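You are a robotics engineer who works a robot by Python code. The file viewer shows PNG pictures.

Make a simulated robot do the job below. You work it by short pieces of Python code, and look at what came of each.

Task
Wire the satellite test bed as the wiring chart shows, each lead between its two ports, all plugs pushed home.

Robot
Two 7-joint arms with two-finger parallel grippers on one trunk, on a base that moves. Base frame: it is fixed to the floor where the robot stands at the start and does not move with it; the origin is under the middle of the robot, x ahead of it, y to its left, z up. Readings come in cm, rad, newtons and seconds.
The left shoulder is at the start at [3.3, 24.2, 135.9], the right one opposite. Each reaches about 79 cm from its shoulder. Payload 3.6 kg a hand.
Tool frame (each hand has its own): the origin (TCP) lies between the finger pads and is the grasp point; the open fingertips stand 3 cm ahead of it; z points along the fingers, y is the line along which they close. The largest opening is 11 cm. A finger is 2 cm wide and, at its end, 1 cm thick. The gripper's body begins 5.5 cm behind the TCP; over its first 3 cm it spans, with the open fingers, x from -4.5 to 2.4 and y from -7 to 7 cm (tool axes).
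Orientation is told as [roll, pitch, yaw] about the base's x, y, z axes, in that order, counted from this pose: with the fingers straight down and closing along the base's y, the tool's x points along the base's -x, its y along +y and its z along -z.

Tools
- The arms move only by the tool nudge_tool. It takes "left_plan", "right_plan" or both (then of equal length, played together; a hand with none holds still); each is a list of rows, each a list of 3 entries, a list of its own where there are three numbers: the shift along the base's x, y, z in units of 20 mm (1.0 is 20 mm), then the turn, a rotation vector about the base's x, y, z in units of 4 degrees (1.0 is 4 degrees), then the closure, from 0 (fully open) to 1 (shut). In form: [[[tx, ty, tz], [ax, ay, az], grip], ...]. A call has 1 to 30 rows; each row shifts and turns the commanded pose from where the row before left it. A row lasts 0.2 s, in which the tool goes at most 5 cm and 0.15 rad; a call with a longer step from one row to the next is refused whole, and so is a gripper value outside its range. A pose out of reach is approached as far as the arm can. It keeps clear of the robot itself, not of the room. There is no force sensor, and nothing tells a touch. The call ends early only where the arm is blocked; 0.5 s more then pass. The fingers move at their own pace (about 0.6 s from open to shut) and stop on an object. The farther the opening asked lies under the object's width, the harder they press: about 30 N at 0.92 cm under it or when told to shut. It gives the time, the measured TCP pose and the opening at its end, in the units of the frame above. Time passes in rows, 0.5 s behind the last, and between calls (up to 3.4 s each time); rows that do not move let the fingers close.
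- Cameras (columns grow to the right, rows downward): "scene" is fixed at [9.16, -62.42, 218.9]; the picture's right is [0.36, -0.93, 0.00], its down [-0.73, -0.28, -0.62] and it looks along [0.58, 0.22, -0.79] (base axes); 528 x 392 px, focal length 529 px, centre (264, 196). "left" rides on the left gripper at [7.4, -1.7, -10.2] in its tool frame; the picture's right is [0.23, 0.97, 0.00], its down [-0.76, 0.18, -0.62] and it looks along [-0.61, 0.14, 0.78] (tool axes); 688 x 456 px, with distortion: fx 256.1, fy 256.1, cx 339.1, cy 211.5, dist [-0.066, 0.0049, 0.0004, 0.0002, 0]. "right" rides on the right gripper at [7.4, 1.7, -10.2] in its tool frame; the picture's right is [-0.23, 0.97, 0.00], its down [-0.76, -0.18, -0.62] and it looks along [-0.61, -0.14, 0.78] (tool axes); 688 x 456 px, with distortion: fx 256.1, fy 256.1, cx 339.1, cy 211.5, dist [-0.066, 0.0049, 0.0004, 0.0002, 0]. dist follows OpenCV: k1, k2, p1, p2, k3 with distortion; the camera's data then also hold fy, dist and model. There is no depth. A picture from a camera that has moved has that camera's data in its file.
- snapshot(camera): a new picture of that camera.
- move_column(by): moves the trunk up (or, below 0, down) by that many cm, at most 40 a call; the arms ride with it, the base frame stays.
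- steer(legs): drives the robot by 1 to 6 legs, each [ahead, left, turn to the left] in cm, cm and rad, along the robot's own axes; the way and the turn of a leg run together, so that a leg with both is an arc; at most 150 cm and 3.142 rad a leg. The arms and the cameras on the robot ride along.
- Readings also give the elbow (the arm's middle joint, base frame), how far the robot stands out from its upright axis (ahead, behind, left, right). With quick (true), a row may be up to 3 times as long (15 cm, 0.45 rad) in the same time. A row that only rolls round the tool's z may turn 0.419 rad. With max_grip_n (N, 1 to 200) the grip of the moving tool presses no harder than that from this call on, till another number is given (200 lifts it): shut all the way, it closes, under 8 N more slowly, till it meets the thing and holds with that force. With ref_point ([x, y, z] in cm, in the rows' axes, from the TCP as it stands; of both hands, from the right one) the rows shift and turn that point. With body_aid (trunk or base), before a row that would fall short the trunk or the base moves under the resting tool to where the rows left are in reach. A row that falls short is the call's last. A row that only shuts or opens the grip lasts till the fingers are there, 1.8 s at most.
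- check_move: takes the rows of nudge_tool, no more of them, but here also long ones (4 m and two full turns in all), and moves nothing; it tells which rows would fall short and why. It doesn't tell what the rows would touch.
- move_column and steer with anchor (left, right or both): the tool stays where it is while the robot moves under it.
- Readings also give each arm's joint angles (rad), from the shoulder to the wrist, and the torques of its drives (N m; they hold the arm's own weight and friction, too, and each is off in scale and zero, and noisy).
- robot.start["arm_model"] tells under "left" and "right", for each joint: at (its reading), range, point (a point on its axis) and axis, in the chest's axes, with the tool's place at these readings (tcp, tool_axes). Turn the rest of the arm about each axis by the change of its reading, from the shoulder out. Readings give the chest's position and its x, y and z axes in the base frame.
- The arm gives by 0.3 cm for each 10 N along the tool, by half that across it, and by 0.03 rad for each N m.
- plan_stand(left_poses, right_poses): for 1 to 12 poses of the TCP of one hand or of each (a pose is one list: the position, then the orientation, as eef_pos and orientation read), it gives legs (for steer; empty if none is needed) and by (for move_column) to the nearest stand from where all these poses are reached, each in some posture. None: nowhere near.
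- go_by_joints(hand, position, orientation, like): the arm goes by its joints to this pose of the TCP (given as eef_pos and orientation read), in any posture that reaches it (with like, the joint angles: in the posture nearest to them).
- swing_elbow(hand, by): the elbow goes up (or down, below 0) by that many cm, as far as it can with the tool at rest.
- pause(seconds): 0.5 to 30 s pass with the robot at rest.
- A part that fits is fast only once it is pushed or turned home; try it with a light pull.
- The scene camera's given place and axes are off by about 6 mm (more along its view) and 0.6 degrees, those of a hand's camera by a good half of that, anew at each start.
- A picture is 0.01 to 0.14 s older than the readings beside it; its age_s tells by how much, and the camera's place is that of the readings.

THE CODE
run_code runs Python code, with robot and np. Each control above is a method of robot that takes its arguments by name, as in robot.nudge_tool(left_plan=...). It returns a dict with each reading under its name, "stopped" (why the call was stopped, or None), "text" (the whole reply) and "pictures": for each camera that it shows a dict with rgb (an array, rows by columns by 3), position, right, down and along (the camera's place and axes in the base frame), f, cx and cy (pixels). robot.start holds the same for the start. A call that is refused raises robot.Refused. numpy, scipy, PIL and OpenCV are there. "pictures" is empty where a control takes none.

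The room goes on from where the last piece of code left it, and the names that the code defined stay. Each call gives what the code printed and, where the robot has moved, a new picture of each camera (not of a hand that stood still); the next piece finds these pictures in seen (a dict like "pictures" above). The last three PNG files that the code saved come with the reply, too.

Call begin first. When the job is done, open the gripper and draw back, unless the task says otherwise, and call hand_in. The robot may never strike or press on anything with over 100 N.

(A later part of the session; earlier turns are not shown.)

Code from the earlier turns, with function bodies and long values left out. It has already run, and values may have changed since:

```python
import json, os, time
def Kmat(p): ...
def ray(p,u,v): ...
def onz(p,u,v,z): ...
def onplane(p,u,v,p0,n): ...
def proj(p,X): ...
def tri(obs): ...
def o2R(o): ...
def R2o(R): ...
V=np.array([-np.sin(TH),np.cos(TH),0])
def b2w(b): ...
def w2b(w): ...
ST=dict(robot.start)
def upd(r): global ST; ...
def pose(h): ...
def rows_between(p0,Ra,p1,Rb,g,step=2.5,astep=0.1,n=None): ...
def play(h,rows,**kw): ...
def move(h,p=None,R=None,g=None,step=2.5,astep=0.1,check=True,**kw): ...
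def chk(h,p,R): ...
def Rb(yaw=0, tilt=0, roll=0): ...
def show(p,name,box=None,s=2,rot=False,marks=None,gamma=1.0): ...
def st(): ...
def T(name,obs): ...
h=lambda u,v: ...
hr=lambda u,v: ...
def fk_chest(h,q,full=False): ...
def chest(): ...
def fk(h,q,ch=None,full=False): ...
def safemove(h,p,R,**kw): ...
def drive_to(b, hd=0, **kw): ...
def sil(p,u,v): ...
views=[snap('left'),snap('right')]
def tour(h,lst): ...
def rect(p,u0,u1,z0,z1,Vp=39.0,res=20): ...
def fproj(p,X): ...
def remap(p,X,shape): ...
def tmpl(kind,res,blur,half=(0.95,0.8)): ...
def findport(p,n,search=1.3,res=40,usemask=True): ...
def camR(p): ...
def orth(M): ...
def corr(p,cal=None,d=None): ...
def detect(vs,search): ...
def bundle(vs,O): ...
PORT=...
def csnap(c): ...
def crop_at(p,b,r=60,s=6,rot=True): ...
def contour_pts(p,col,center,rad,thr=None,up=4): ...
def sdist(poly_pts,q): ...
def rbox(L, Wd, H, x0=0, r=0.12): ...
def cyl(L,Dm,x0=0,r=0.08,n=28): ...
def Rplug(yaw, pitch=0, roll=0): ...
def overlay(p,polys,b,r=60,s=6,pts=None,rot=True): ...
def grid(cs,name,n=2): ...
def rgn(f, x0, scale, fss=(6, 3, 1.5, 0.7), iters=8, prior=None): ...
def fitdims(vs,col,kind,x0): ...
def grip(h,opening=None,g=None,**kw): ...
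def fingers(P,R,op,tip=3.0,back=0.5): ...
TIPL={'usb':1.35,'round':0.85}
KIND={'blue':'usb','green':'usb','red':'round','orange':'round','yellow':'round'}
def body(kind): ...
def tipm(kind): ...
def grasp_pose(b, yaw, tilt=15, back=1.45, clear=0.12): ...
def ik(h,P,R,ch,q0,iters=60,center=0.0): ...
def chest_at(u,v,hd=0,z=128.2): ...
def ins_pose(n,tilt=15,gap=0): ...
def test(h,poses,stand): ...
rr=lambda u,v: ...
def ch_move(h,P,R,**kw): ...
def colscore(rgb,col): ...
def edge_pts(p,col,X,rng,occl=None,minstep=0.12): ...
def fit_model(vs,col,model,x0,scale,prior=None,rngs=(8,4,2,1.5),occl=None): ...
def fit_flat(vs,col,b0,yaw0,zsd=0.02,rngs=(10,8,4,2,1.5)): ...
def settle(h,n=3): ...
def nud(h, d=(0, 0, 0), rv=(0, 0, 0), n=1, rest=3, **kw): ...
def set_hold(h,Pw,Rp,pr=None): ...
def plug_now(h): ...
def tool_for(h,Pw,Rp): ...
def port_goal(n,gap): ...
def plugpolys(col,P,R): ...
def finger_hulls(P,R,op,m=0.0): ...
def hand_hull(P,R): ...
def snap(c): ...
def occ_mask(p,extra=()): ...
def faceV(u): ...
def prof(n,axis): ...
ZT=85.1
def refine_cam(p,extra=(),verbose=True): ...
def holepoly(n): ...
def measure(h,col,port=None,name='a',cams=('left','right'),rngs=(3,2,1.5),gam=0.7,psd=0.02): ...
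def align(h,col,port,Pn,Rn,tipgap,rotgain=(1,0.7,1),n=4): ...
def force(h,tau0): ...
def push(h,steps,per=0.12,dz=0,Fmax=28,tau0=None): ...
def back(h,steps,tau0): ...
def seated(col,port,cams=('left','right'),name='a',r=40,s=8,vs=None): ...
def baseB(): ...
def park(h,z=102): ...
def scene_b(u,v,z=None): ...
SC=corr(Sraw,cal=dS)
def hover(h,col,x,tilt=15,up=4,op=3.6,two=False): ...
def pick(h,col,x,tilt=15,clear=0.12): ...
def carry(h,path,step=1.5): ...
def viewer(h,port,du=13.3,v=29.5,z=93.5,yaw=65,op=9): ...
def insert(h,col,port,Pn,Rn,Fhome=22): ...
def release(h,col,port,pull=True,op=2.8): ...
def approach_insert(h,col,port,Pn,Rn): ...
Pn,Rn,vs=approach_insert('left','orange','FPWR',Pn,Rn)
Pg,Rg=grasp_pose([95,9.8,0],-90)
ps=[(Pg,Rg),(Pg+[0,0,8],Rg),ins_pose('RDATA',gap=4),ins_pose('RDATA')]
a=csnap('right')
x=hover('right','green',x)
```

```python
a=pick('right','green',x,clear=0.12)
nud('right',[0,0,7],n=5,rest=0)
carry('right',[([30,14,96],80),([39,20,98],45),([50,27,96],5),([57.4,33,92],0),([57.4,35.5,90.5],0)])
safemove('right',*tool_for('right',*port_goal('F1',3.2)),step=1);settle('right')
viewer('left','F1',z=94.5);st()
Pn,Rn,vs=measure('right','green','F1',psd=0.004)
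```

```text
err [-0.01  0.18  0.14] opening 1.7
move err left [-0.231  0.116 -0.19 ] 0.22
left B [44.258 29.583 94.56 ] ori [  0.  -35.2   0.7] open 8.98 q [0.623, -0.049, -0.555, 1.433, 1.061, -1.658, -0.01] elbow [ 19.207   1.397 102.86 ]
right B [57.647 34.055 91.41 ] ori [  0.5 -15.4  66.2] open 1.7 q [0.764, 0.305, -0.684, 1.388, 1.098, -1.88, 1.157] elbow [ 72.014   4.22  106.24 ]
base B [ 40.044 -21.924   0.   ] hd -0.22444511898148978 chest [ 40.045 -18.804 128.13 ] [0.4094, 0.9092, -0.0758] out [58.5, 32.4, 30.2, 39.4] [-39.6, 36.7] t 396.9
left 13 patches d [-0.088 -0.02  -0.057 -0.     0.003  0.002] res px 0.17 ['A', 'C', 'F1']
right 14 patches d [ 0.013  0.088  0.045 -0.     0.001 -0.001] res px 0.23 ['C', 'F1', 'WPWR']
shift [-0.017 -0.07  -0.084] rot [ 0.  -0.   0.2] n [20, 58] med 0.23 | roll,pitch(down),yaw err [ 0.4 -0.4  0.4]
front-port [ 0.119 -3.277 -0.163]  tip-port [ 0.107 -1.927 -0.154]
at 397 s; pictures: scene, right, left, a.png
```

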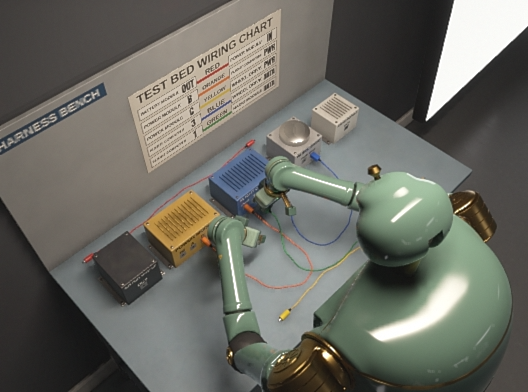

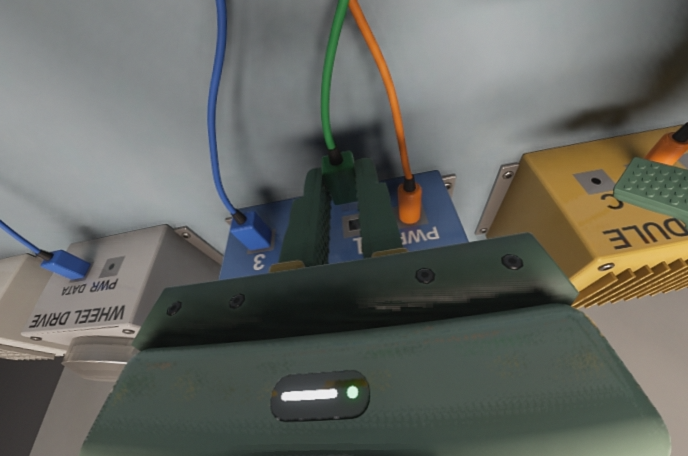

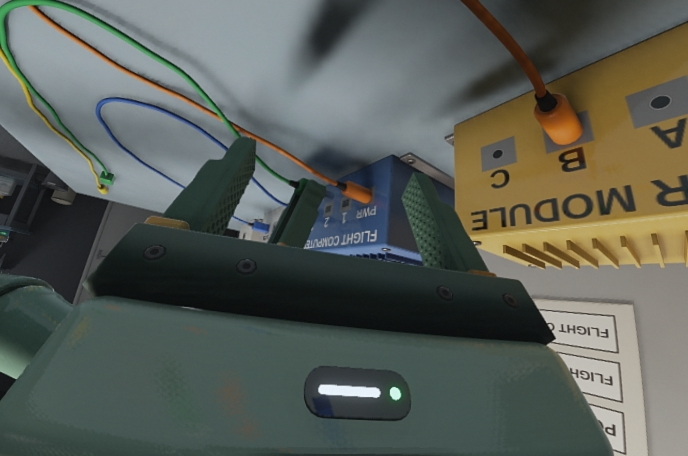

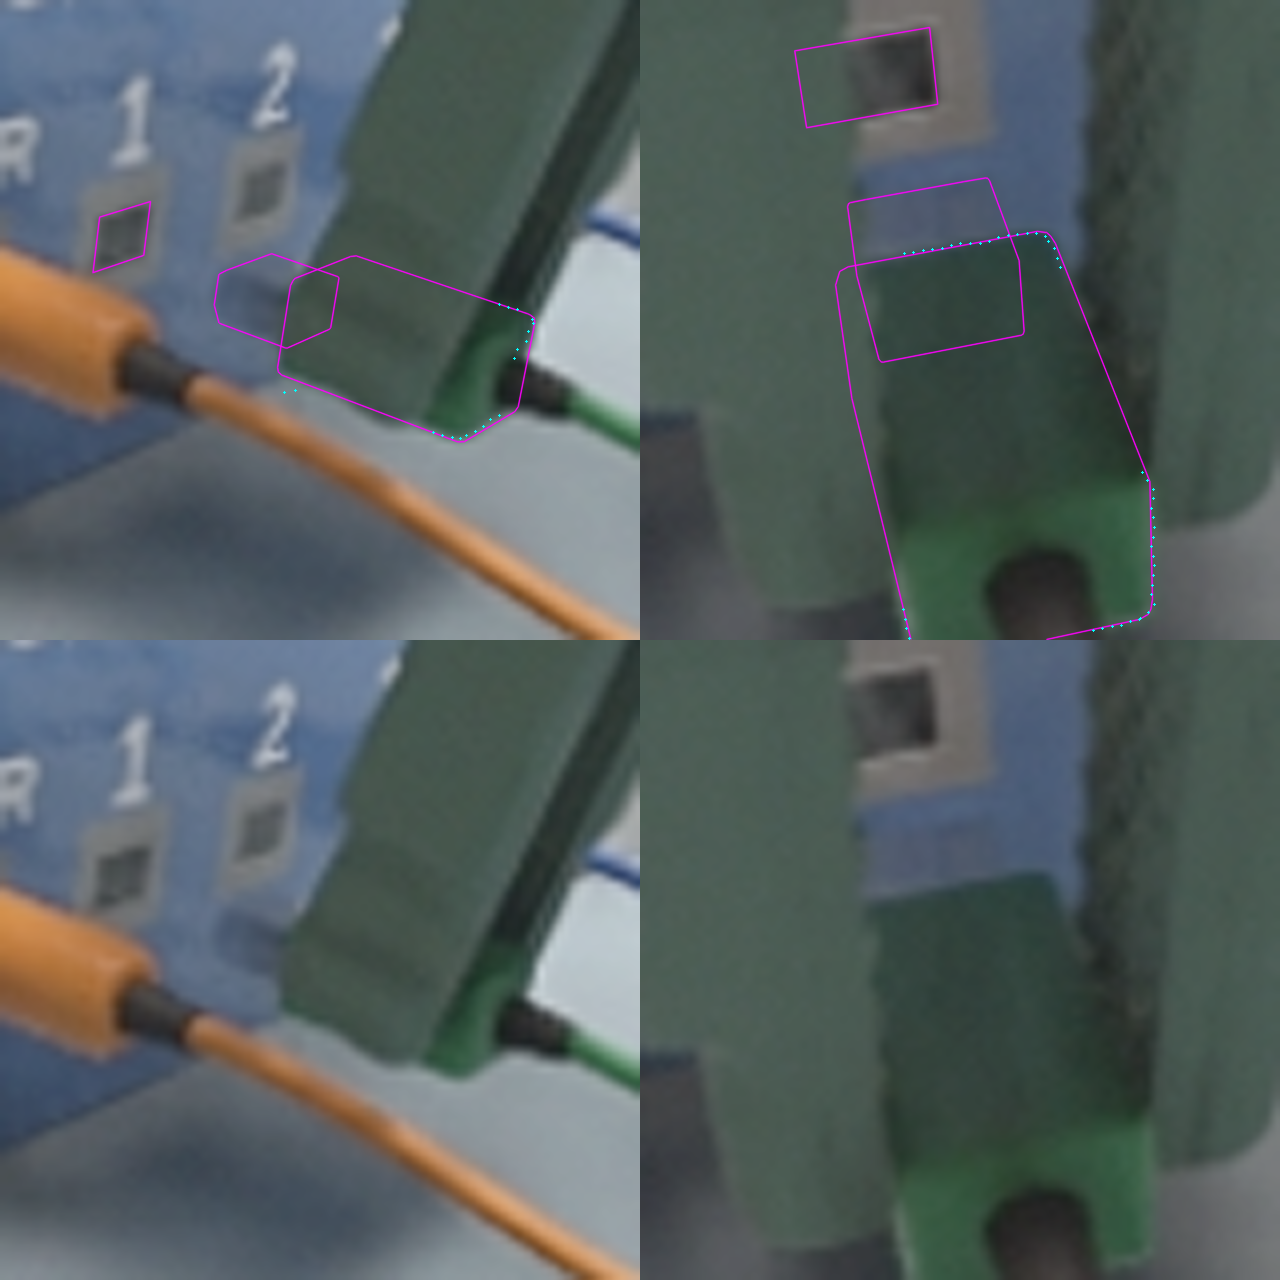

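```python
Pn,Rn,vs=approach_insert('right','green','F1',Pn,Rn)
os.remove('b.png')
```

```text
moved [-0.15   1.535  0.167] [-0.4  0.2 -0.4] reading moved [-0.15   1.444  0.17 ]
left 11 patches d [ 0.002 -0.045 -0.066 -0.002  0.003  0.   ] res px 0.21 ['A', 'C']
right 14 patches d [-0.143 -0.042  0.061 -0.001  0.003  0.   ] res px 0.45 ['C', 'F1', 'WPWR']
shift [-0.069 -0.037 -0.013] rot [-0.  -0.1  0.1] n [29, 50] med 0.28 | roll,pitch(down),yaw err [-0.  -0.3  0.1]
front-port [-0.065 -1.787 -0.017]  tip-port [-0.072 -0.437 -0.011]
depth cmd:meas/force -0.19:-0.22/-0N 0.06:0.21/1N 0.31:0.31/2N 0.56:0.44/4N 0.81:0.74/3N 1.06:0.83/7N 1.31:0.88/12N 1.56:1.40/9N 1.71:1.45/8N 1.86:1.46/13N 2.01:1.47/18N 2.16:1.47/21N 2.31:1.49/25N | L 1.35 F [-1. 25.  1.] side [-0.16  0.05]
left 10 patches d [ 0.052 -0.089  0.016  0.001  0.003  0.001] res px 0.19 ['A', 'C']
right 16 patches d [ 0.051 -0.027  0.029 -0.002  0.002  0.001] res px 0.72 ['C', 'WPWR']
shift [ 0.189 -0.128  0.036] rot [ 0.  -0.1  0. ] n [18, 39] med 0.16 | roll,pitch(down),yaw err [-0.2  0.9 -0.4]
front-port [-0.001 -0.05   0.02 ]  tip-port [ 0.003  1.3   -0.001]
at 411 s; pictures: scene, right, a.png
```

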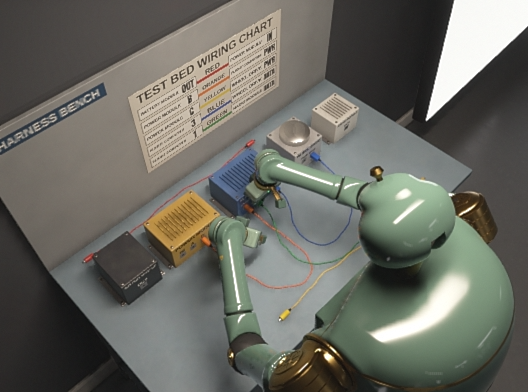

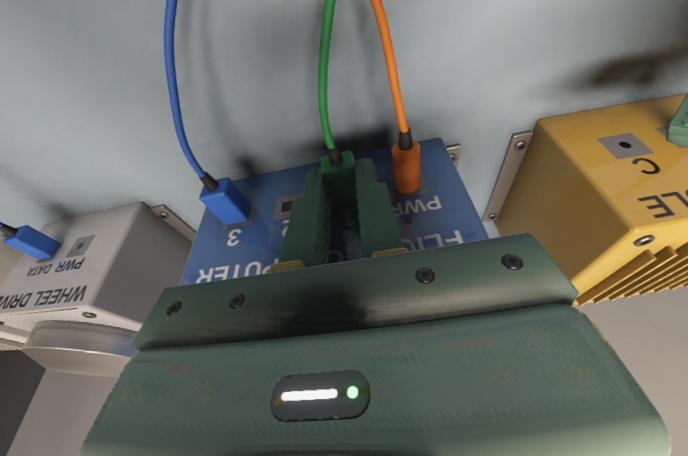

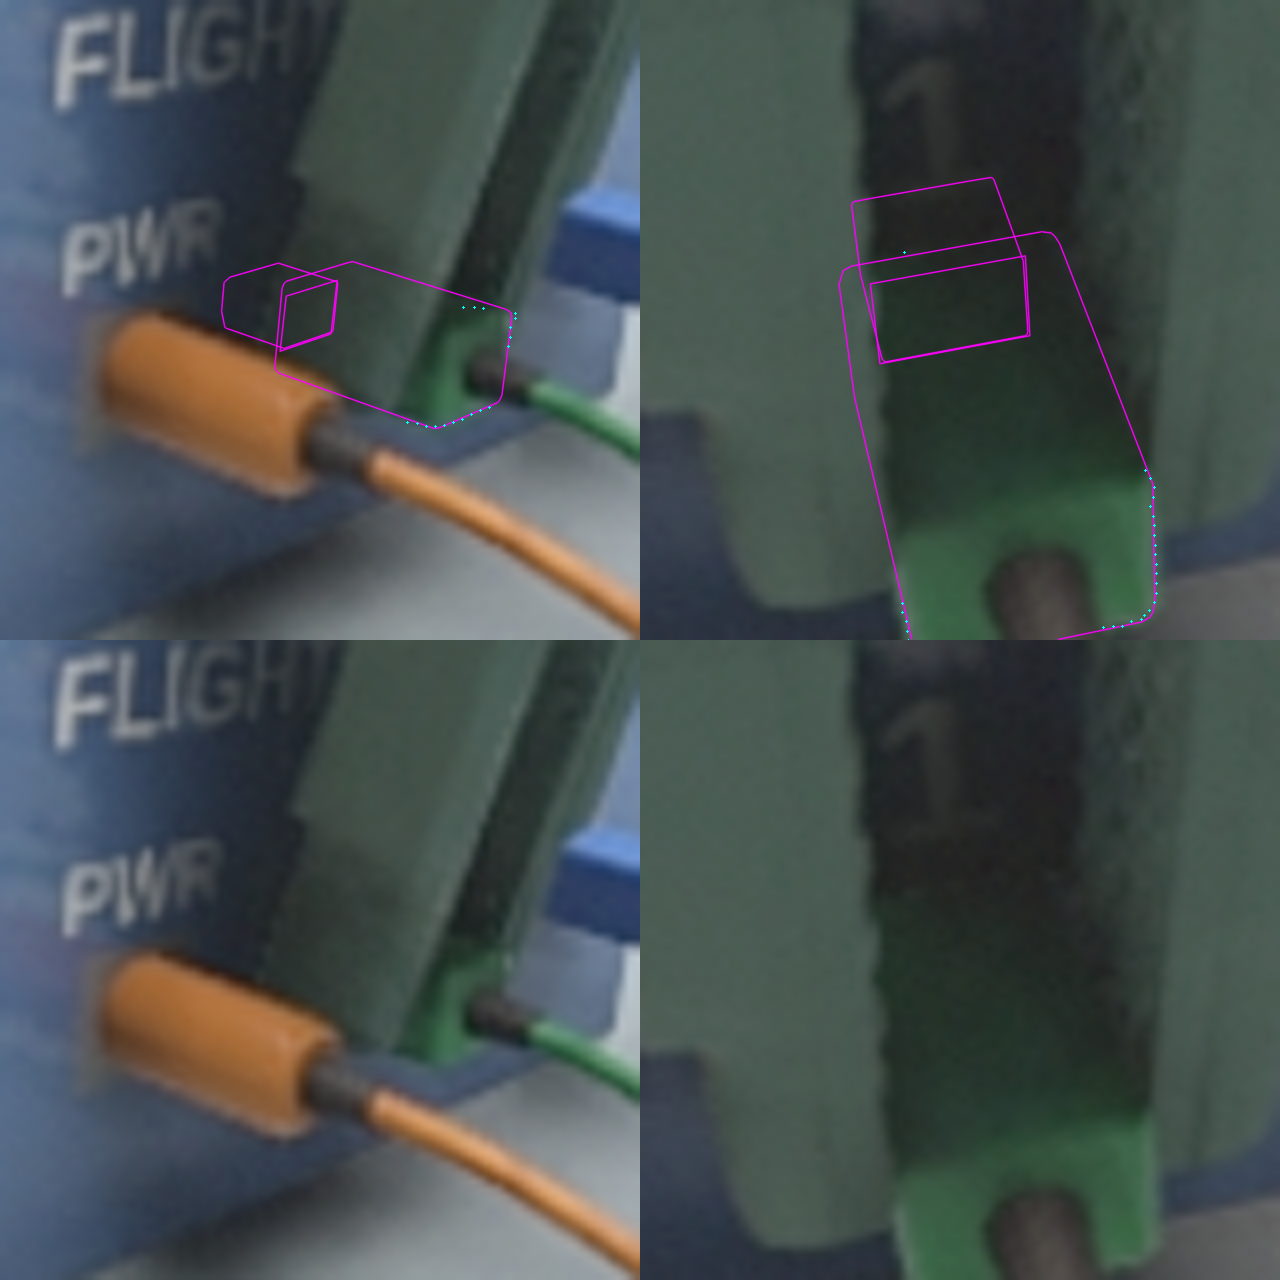

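```python
release('right','green','F1',op=2.5)
park('left');park('right')
def fakecam(h,b,ori):
    ref=[v for v in views if v['cam']==h][0];P,R=ref['L' if h=='left' else 'R'];Pn_=b2w(b);Rn_=o2R(np.radians(ori));q=dict(ref)
    q['position']=Pn_+Rn_@R.T@(ref['position']-P)
    for k in('right','down','along'): q[k]=Rn_@R.T@ref[k]
    return corr(q)
c1=fakecam('right',[74.617,-20.63,96.],[0.2,-35,65.4]);c2=fakecam('right',[74.601,-20.571,109.91],[-0.1,-34.9,65.5])
T('lamp low corner',[(c1,127,171),(SC,427,121)]);T('lamp top corner',[(c1,124,346),(c2,126,308)])
T('bench FR corner',[(c1,108,228),(c2,119,157),(SC,472,171)])
```

```text
back cmd:meas/force 0.35:-0.01/18N 0.60:-0.01/12N 0.75:-0.03/8N 0.85:-0.04/4N 0.95:-0.04/3N 1.05:-0.05/-1N 1.15:-0.07/-6N 0.80:-0.05/3N 0.55:-0.03/10N 0.90:-0.04/2N
left 11 patches d [-0.09  -0.04   0.043  0.001  0.003  0.001] res px 0.2 ['A', 'C']
right 20 patches d [ 0.011 -0.091 -0.006 -0.001  0.    -0.001] res px 0.44 ['C', 'F2', 'WPWR']
F1 green front-port [-0.02 -0.01 -0.04] rot [0.1 0.2 0.1] n [52, 82] med 0.21
lamp low corner [171.689  41.327  41.82 ] [0.45 0.45]
lamp top corner [176.97   51.921 110.576] [0.11 0.11]
bench FR corner [118.36   -0.492  85.03 ] [0.14 0.05 0.16]
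at 428 s; pictures: scene, right, left, a.png
```

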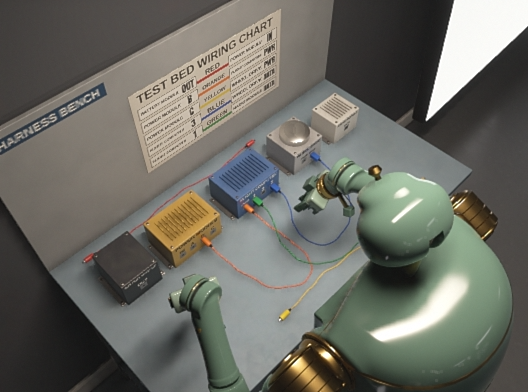

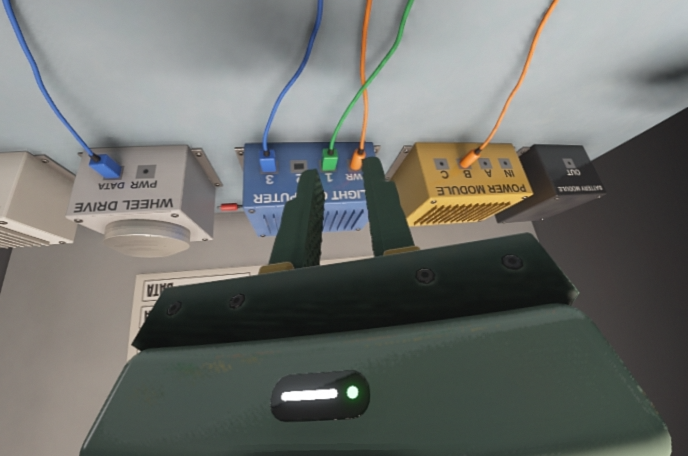

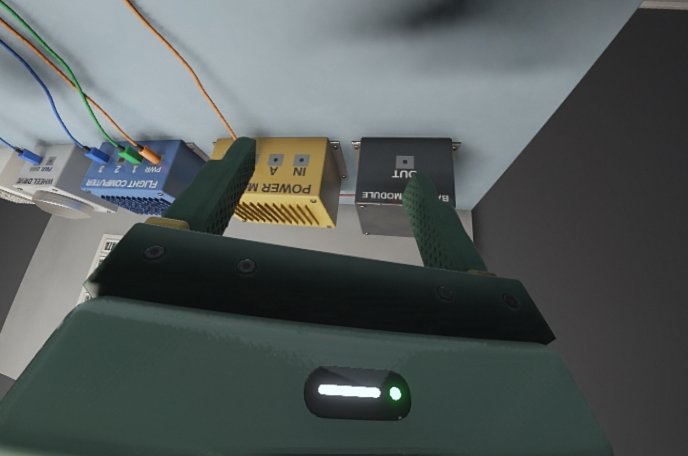

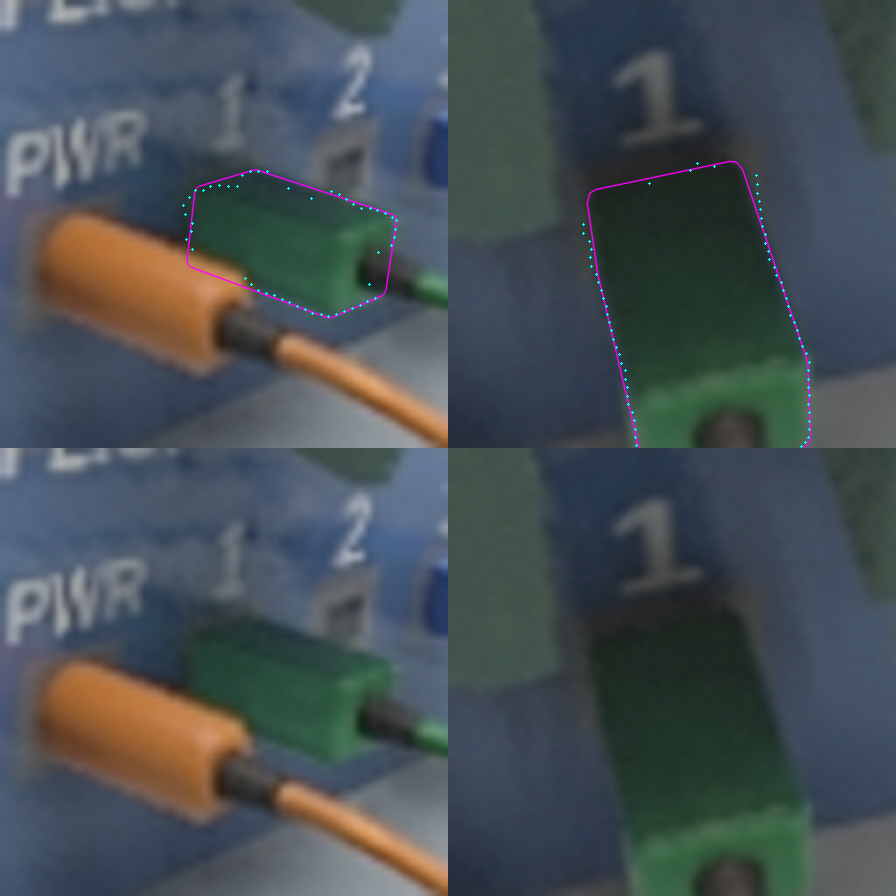

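```python
drive_to([83,-21.5],-23);st()
safemove('right',b2w([122,20,101]),Rb(35,33))
x=np.array([91.9+1.45,10.3,ZT+.7,-90])
x=hover('left','green',x);st()
```

```text
left B [ 81.909  26.643 102.04 ] ori [ -0.1 -31.7  23.2] open 8.98 q [0.288, 0.243, -0.159, 2.258, 1.232, -2.337, 0.915] elbow [59.988  3.868 98.99 ]
right B [118.85   11.039 101.92 ] ori [ -0.2 -31.8  63.1] open 2.48 q [0.431, 0.621, -0.466, 2.248, 1.257, -1.997, 1.091] elbow [127.698 -22.677 104.74 ]
base B [ 83.458 -21.631   0.   ] hd -23.08546114470133 chest [ 84.462 -18.699 128.25 ] [0.732, 0.677, -0.0757] out [47.6, 31.8, 37.2, 48.7] [-39.6, 36.7] t 432.2
left 6 patches d [-0.02  -0.195  0.017  0.    -0.001 -0.002] res px 0.11 ['RDATA']
fit green [  92.495    9.187   85.801 -140.97 ] n 27 med 0.26
left B [91.145 10.252 92.42 ] ori [  0.  -14.8 -23.8] open 3.54 q [0.363, 0.316, -0.824, 2.142, 1.339, -2.265, 0.695] elbow [60.207  5.169 99.6  ]
right B [122.108  20.021 100.86 ] ori [  0.2 -33.2 100.8] open 2.48 q [0.686, 0.525, -0.44, 1.669, 1.59, -1.794, 0.07] elbow [127.802 -15.756 106.83 ]
base B [ 83.458 -21.631   0.   ] hd -23.08546114470133 chest [ 84.485 -18.7   128.26 ] [0.7315, 0.6777, -0.0756] out [57.5, 31.8, 38.8, 46.3] [-39.6, 36.7] t 439.6
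at 440 s; pictures: scene, right, left, a.png
```

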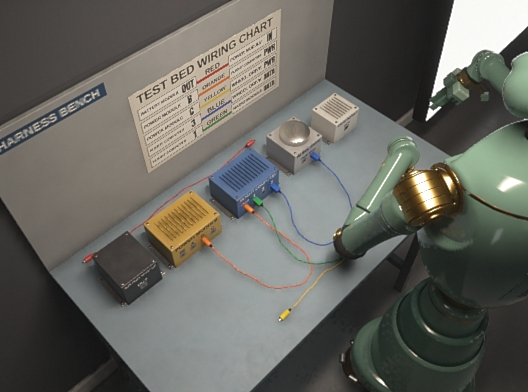

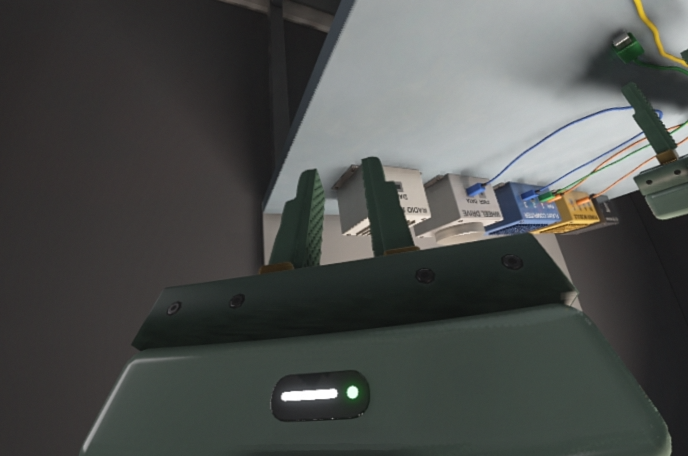

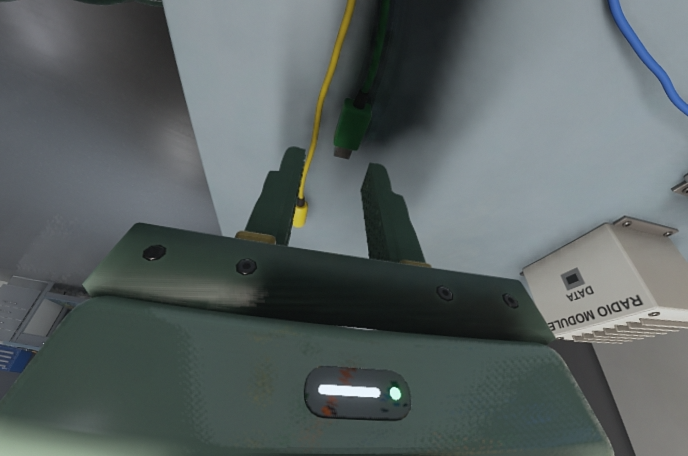

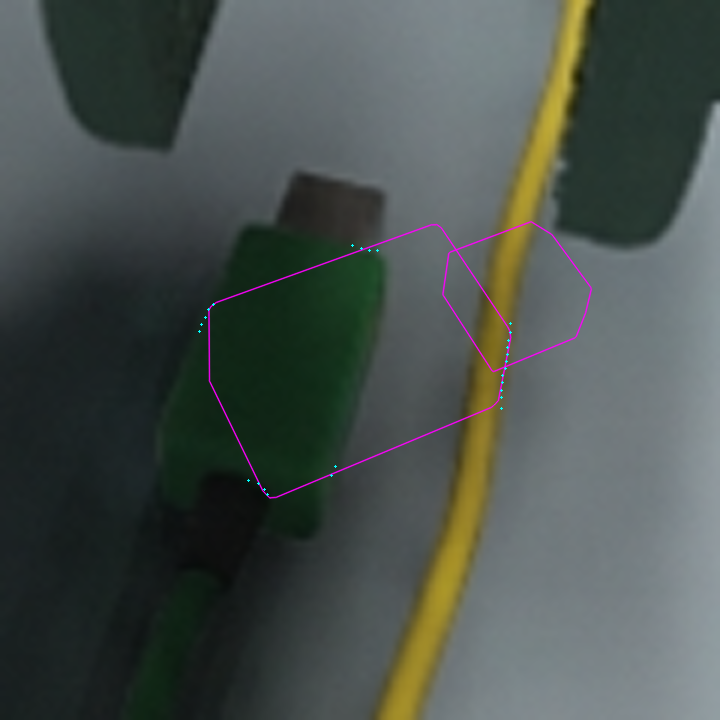

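```python
def colscore(rgb,col):
    f=rgb.astype(np.float32);r,g,b=f[...,0],f[...,1],f[...,2];mx=f.max(2)+25
    if col=='blue': return (b-0.5*(r+g))/mx
    if col=='green': return np.maximum(np.minimum(g-0.5*(r+b),1.2*(g-r)),0)/mx
    if col=='orange': return (r-0.5*(g+b))/mx
    if col=='red': return np.maximum(r-np.maximum(g,b),0)/mx
    if col=='yellow': return np.maximum(np.minimum(r,g)-b,0)/mx
a=refine_cam(snap('left'));c0=w2b(onz(a,352,126,ZT+.9));print(c0)
x,ov=fit_flat([a],'green',c0+[1.45,0,0],-97,rngs=(6,4,2,1.5));grid(ov,'a',1)
Rp=Rplug(x[3])
for uv in [(333,63),(323,93),(318,120),(313,147),(307,170)]:
    print(((onz(a,*uv,ZT+.2)-b2w(x[:3]))@Rp).round(2))
```

```text
left 6 patches d [-0.02  -0.194  0.017  0.    -0.001 -0.002] res px 0.1 ['RDATA']
[91.046 11.146 86.   ]
fit green [ 92.587  11.086  85.794 -91.674] n 113 med 0.35
[-4.78 -2.08 -0.49]
[-2.86 -2.26 -0.49]
[-0.88 -2.2  -0.49]
[ 1.5  -2.13 -0.49]
[ 4.   -2.2  -0.49]
at 440 s; pictures: a.png
```

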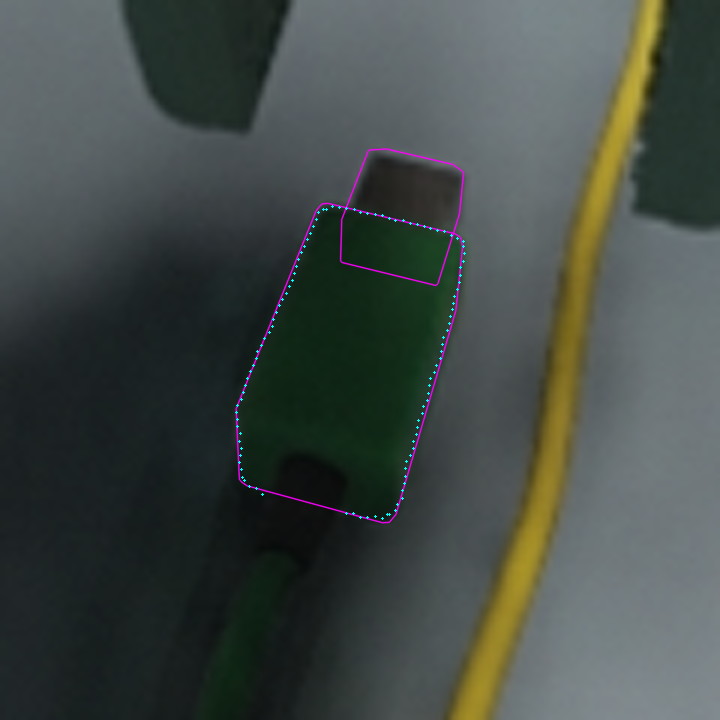

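```python
grip('left',2.35)
Pg,Rg=grasp_pose(x[:3],x[3],15,clear=0.22)
move('left',Pg+[0,0,1.6],Rg,step=1.0);settle('left')
a=refine_cam(snap('left'));x,ov=fit_flat([a],'green',x[:3],x[3],rngs=(3,2,1.5))
P,R=pose('left');print('plug centre in tool',(b2w(x[:3])-1.45*Rplug(x[3])[:,0]-P)@R,ST['left_opening'])
grid(ov,'a',1)
```

```text
left 3 patches d [ 0.027 -0.128  0.093  0.001 -0.001 -0.002] res px 0.07 ['RDATA']
fit green [ 92.601  11.04   85.795 -92.201] n 117 med 0.22
plug centre in tool [0.37  0.01  4.152] 2.38
at 442 s; pictures: scene, left, a.png
```

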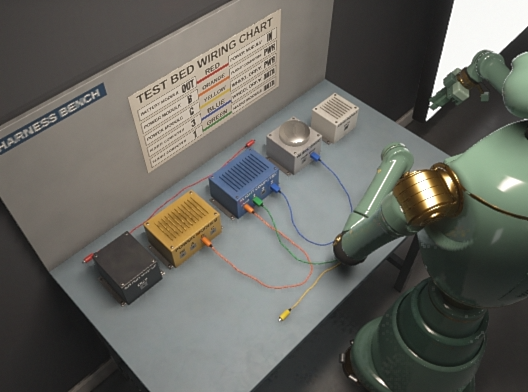

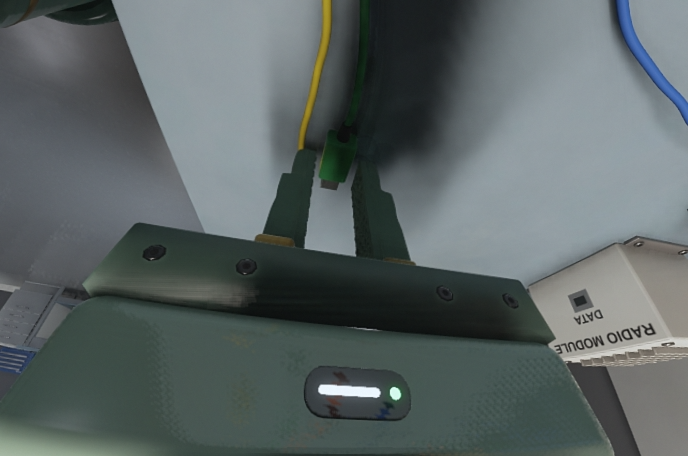

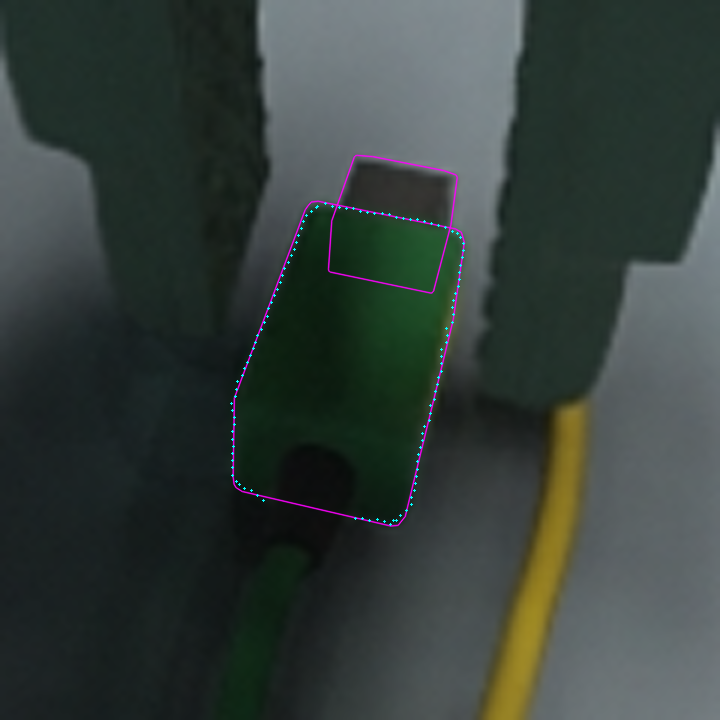

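```python
a=pick('left','green',x,clear=0.22)
nud('left',[0,0,7],n=5,rest=0)
carry('left',[([95,19,96],-55),([100,29,95],-20),([101.3,34.5,90.5],0)])
safemove('left',*tool_for('left',*port_goal('RDATA',3.2)),step=1);settle('left')
viewer('right','RDATA',z=93.5);st()
Pn,Rn,vs=measure('left','green','RDATA',psd=0.004)
```

```text
err [-0.08  0.18 -0.02] opening 1.69
move err left [ 0.102  0.056 -0.327] 0.32
move err left [ 0.223  0.027 -0.237] 0.2
left B [101.227  34.27   91.62 ] ori [  0.1 -15.   66.3] open 1.69 q [0.963, -0.056, -0.82, 0.944, 0.93, -1.854, 1.669] elbow [ 76.4    14.284 110.12 ]
right B [114.588  29.535  93.52 ] ori [ -0.1 -35.1 130.9] open 9.04 q [0.969, 0.126, -0.541, 0.82, 1.587, -1.696, -0.766] elbow [119.893  -3.646 110.52 ]
base B [ 83.458 -21.631   0.   ] hd -23.08546114470133 chest [ 84.342 -18.774 128.29 ] [0.7315, 0.6777, -0.0754] out [65.1, 31.8, 30.4, 33.7] [-39.6, 36.7] t 459.1
left 10 patches d [ 0.004 -0.083  0.023  0.     0.    -0.001] res px 0.14 ['WPWR', 'RDATA']
right 4 patches d [ 0.002 -0.02   0.062  0.    -0.    -0.   ] res px 0.21 ['RDATA']
shift [ 0.07   0.126 -0.035] rot [ 0.   0.4 -0.2] n [62, 24] med 0.22 | roll,pitch(down),yaw err [ 0.1  0.3 -0.1]
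front-port [-0.098 -3.019  0.023]  tip-port [-0.1   -1.669  0.015]
at 459 s; pictures: scene, right, left, a.png
```

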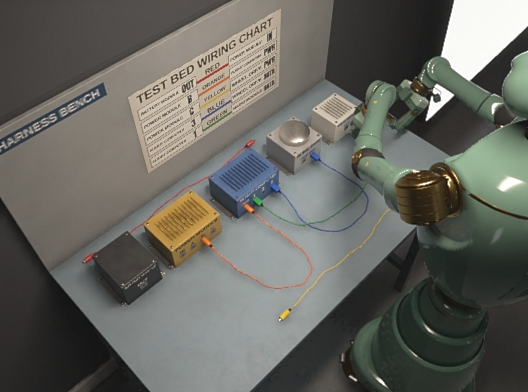

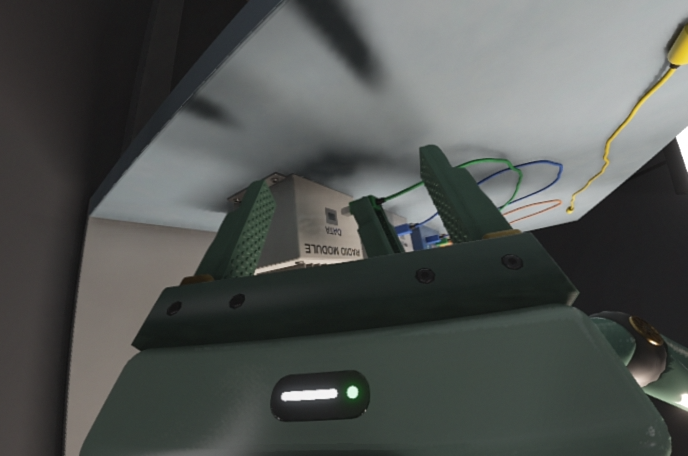

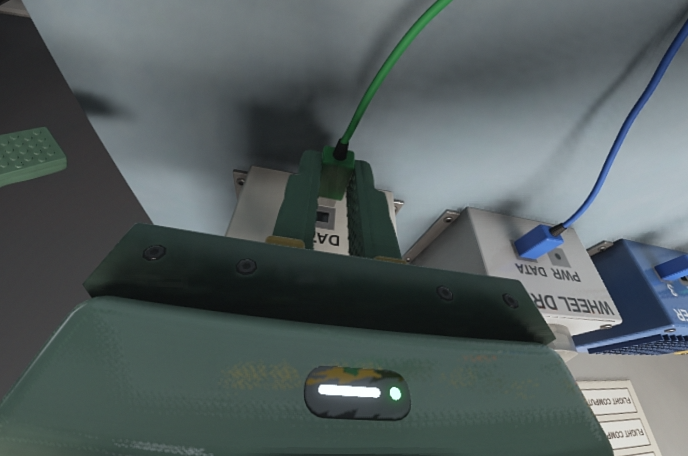

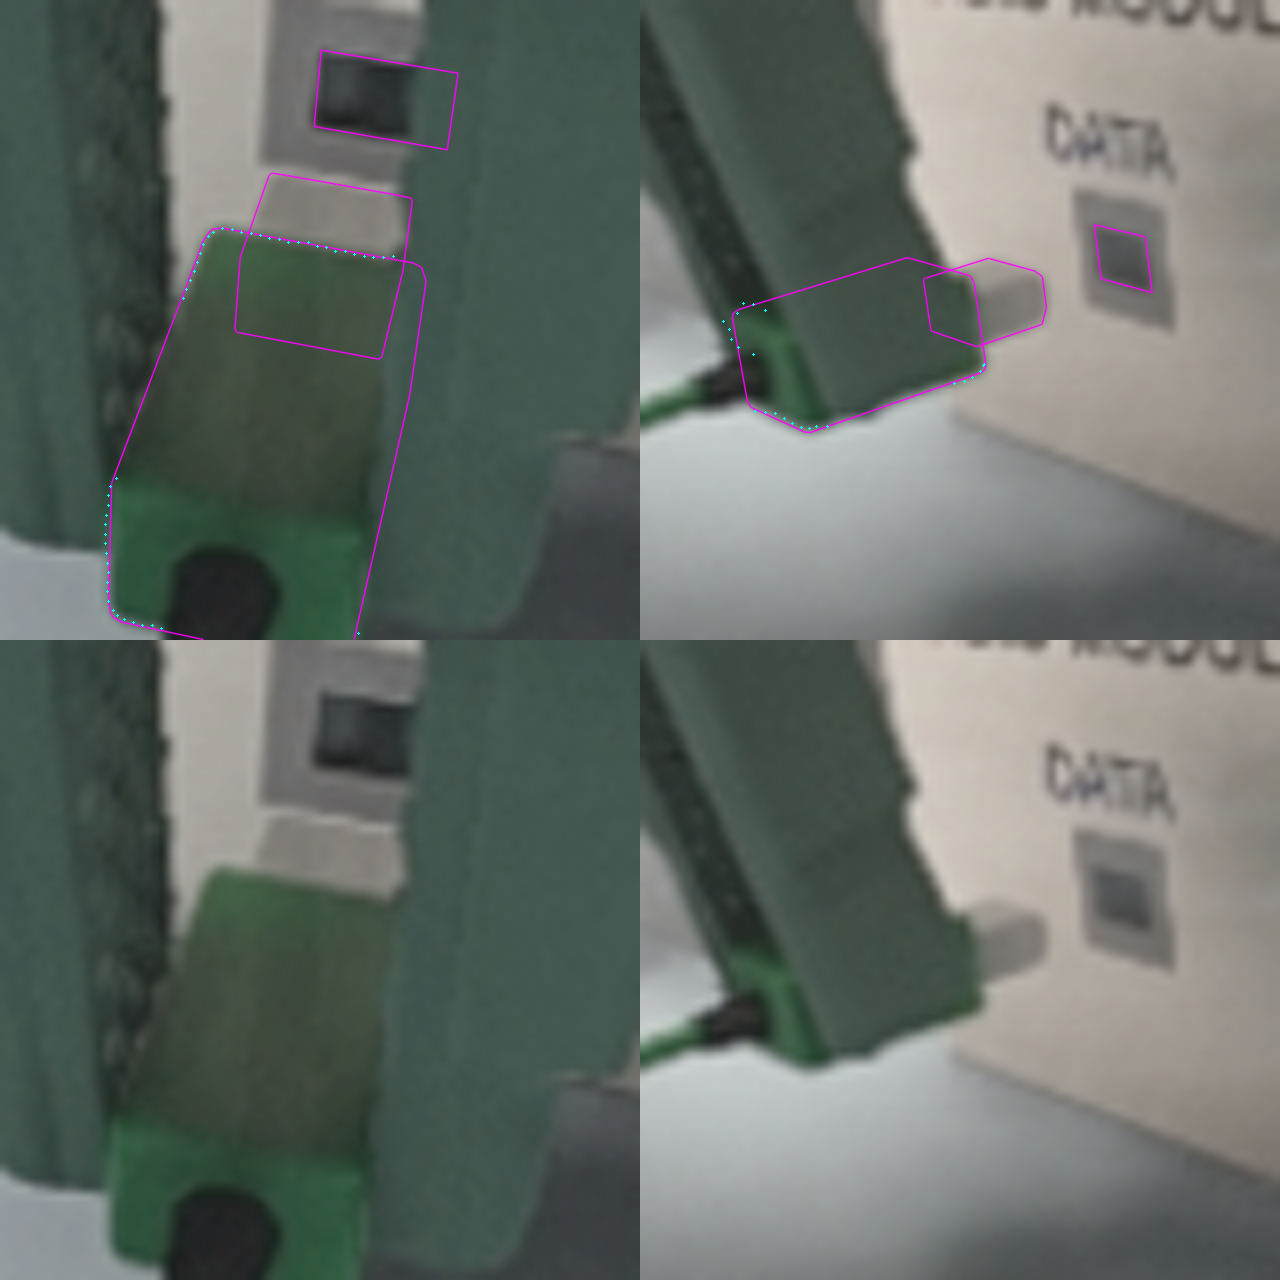

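```python
P,R=pose('left');t=chk('left',P+4.3*V,R);print(t)
if 'every row' in t:
    Pn,Rn,vs=approach_insert('left','green','RDATA',Pn,Rn);os.remove('b.png');print(ST['left_joint angles'])
```

```text
every row is in reach
moved [ 0.103  1.261 -0.026] [-0.1 -0.2  0.1] reading moved [0.21  1.298 0.06 ]
left 9 patches d [ 0.002 -0.08   0.1    0.     0.001 -0.002] res px 0.15 ['WPWR', 'RDATA']
right 3 patches d [-0.007 -0.042 -0.005  0.001 -0.    -0.   ] res px 0.03 ['RDATA']
shift [0.014 0.024 0.019] rot [ 0.   0.2 -0.2] n [73, 21] med 0.24 | roll,pitch(down),yaw err [ 0.   0.3 -0.2]
front-port [ 0.018 -1.726  0.023]  tip-port [ 0.019 -0.376  0.015]
depth cmd:meas/force -0.13:-0.19/0N 0.12:0.05/0N 0.37:0.25/2N 0.62:0.39/4N 0.87:0.52/4N 1.12:0.79/7N 1.37:0.90/11N 1.52:1.16/9N 1.67:1.28/10N 1.82:1.28/13N 1.97:1.29/16N 2.12:1.29/20N 2.27:1.30/23N | L 1.35 F [ 6. 23.  2.] side [-0.09 -0.02]
left 10 patches d [ 0.121 -0.046  0.012  0.001  0.001  0.001] res px 0.67 ['WPWR']
right no patches
shift [0.124 0.068 0.07 ] rot [ 0.  -0.2  0.1] n [80, 21] med 0.28 | roll,pitch(down),yaw err [ 0.2  1.  -0. ]
front-port [ 0.039 -0.025  0.036]  tip-port [0.036 1.325 0.011]
[1.084, -0.115, -0.813, 0.656, 0.913, -1.679, 1.503]
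at 473 s; pictures: scene, left, a.png
```

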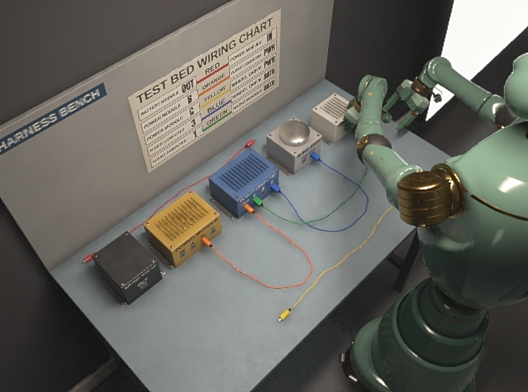

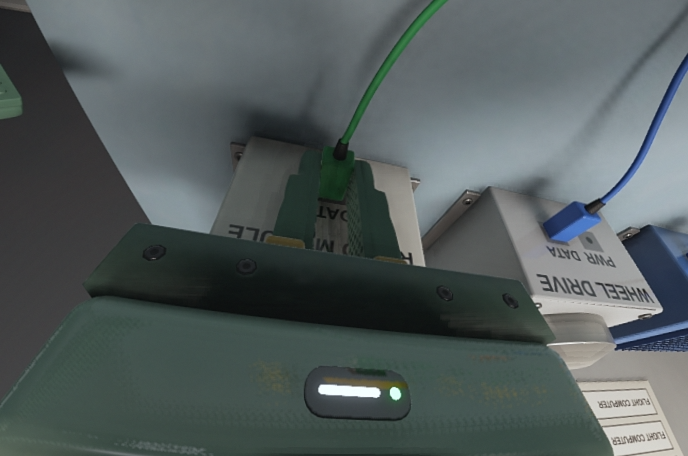

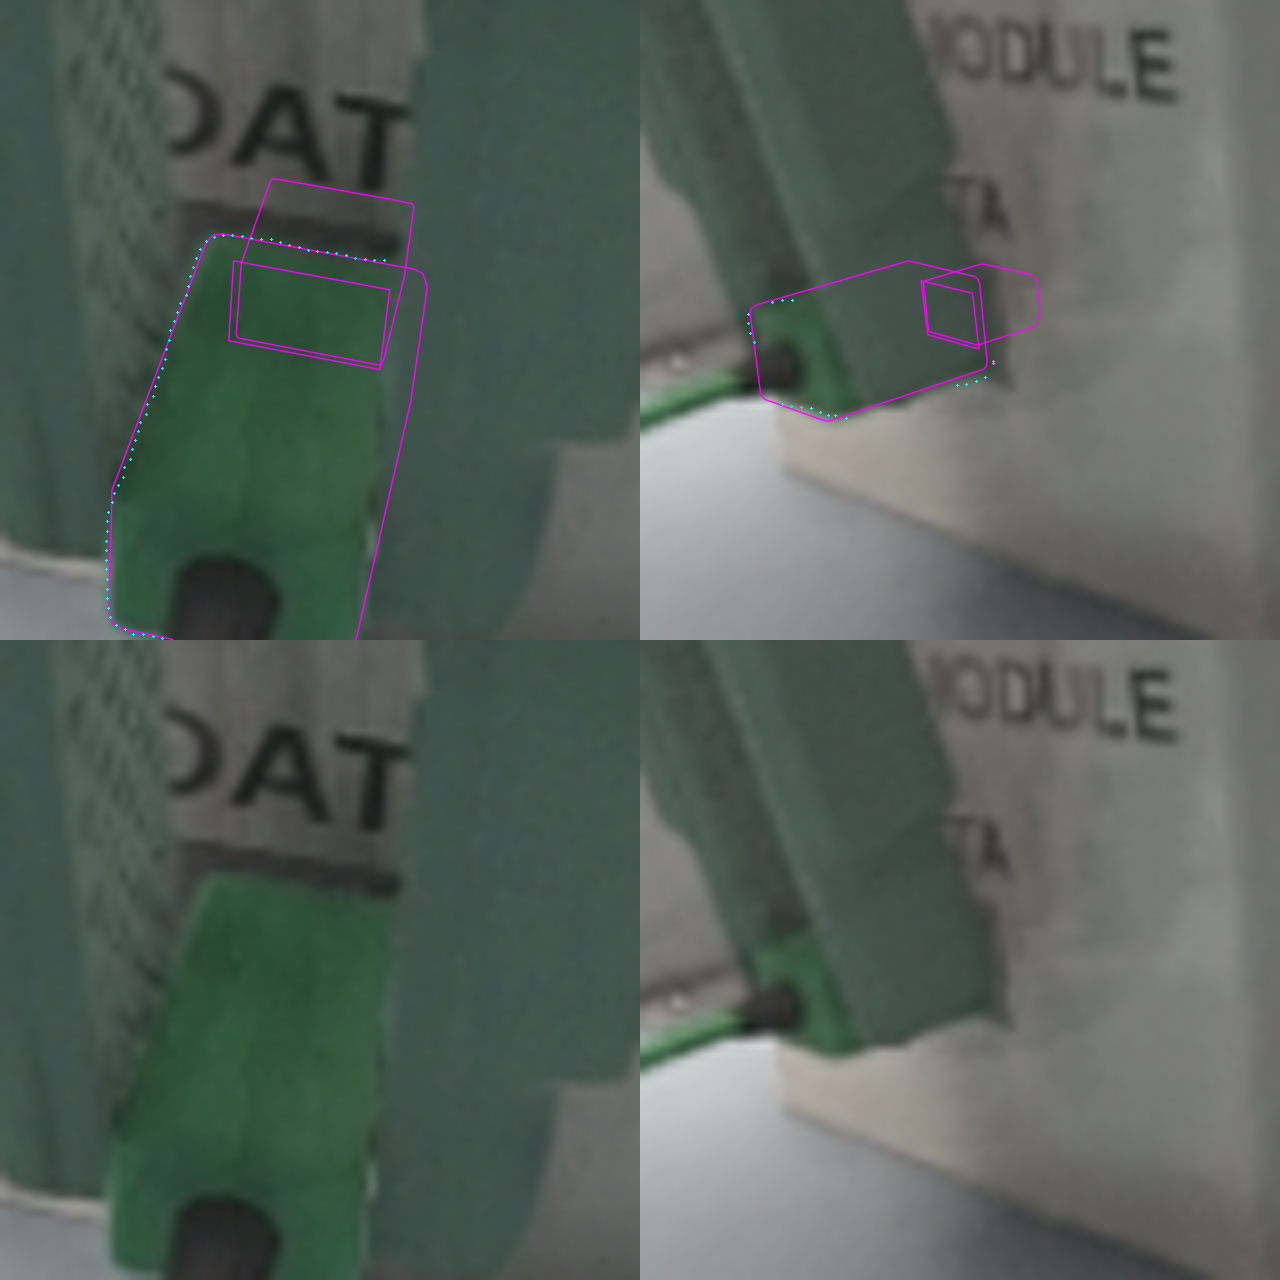

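```python
release('left','green','RDATA',op=2.6);os.replace('a.png','b.png')
safemove('right',b2w([117,26,100]),Rb(55,35));safemove('right',b2w([125,19,101]),Rb(35,33))
safemove('left',b2w([101,28,98]),Rb(-15,17))
x=np.array([102.6+1.45,8.3,ZT+.7,-90])
x=hover('left','yellow',x);st()
```

```text
back cmd:meas/force 0.35:-0.01/17N 0.60:-0.03/9N 0.75:-0.04/5N 0.85:-0.05/2N 0.95:-0.05/0N 1.05:-0.06/-4N 0.70:-0.04/4N 0.45:-0.02/11N 0.80:-0.04/3N
left 13 patches d [ 0.039 -0.131 -0.047 -0.    -0.001 -0.   ] res px 0.24 ['F2', 'WPWR']
right 3 patches d [ 0.02  -0.01   0.014  0.    -0.    -0.   ] res px 0.06 []
RDATA green front-port [ 0.01 -0.04  0.03] rot [-0.6  0.1 -0.2] n [103, 63] med 0.19
left 1 patches d [-0.003 -0.011  0.009  0.    -0.    -0.   ] res px 0.0 []
fit yellow [103.661   8.764  85.798 -89.28 ] n 98 med 0.14
left B [101.846   8.197  92.18 ] ori [ -0.3 -15.1 -24.2] open 3.6 q [0.6, 0.093, -1.061, 1.827, 1.257, -2.107, 0.764] elbow [ 69.393   8.263 101.79 ]
right B [124.986  19.211 100.95 ] ori [ -0.1 -33.2 101.1] open 9.04 q [0.684, 0.579, -0.415, 1.63, 1.635, -1.78, -0.003] elbow [129.016 -16.737 107.77 ]
base B [ 83.458 -21.631   0.   ] hd -23.08546114470133 chest [ 84.467 -18.784 128.33 ] [0.7315, 0.6777, -0.0754] out [59.7, 31.8, 31.3, 47.8] [-39.6, 36.7] t 492.1
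at 492 s; pictures: scene, right, left, b.png, a.png
```

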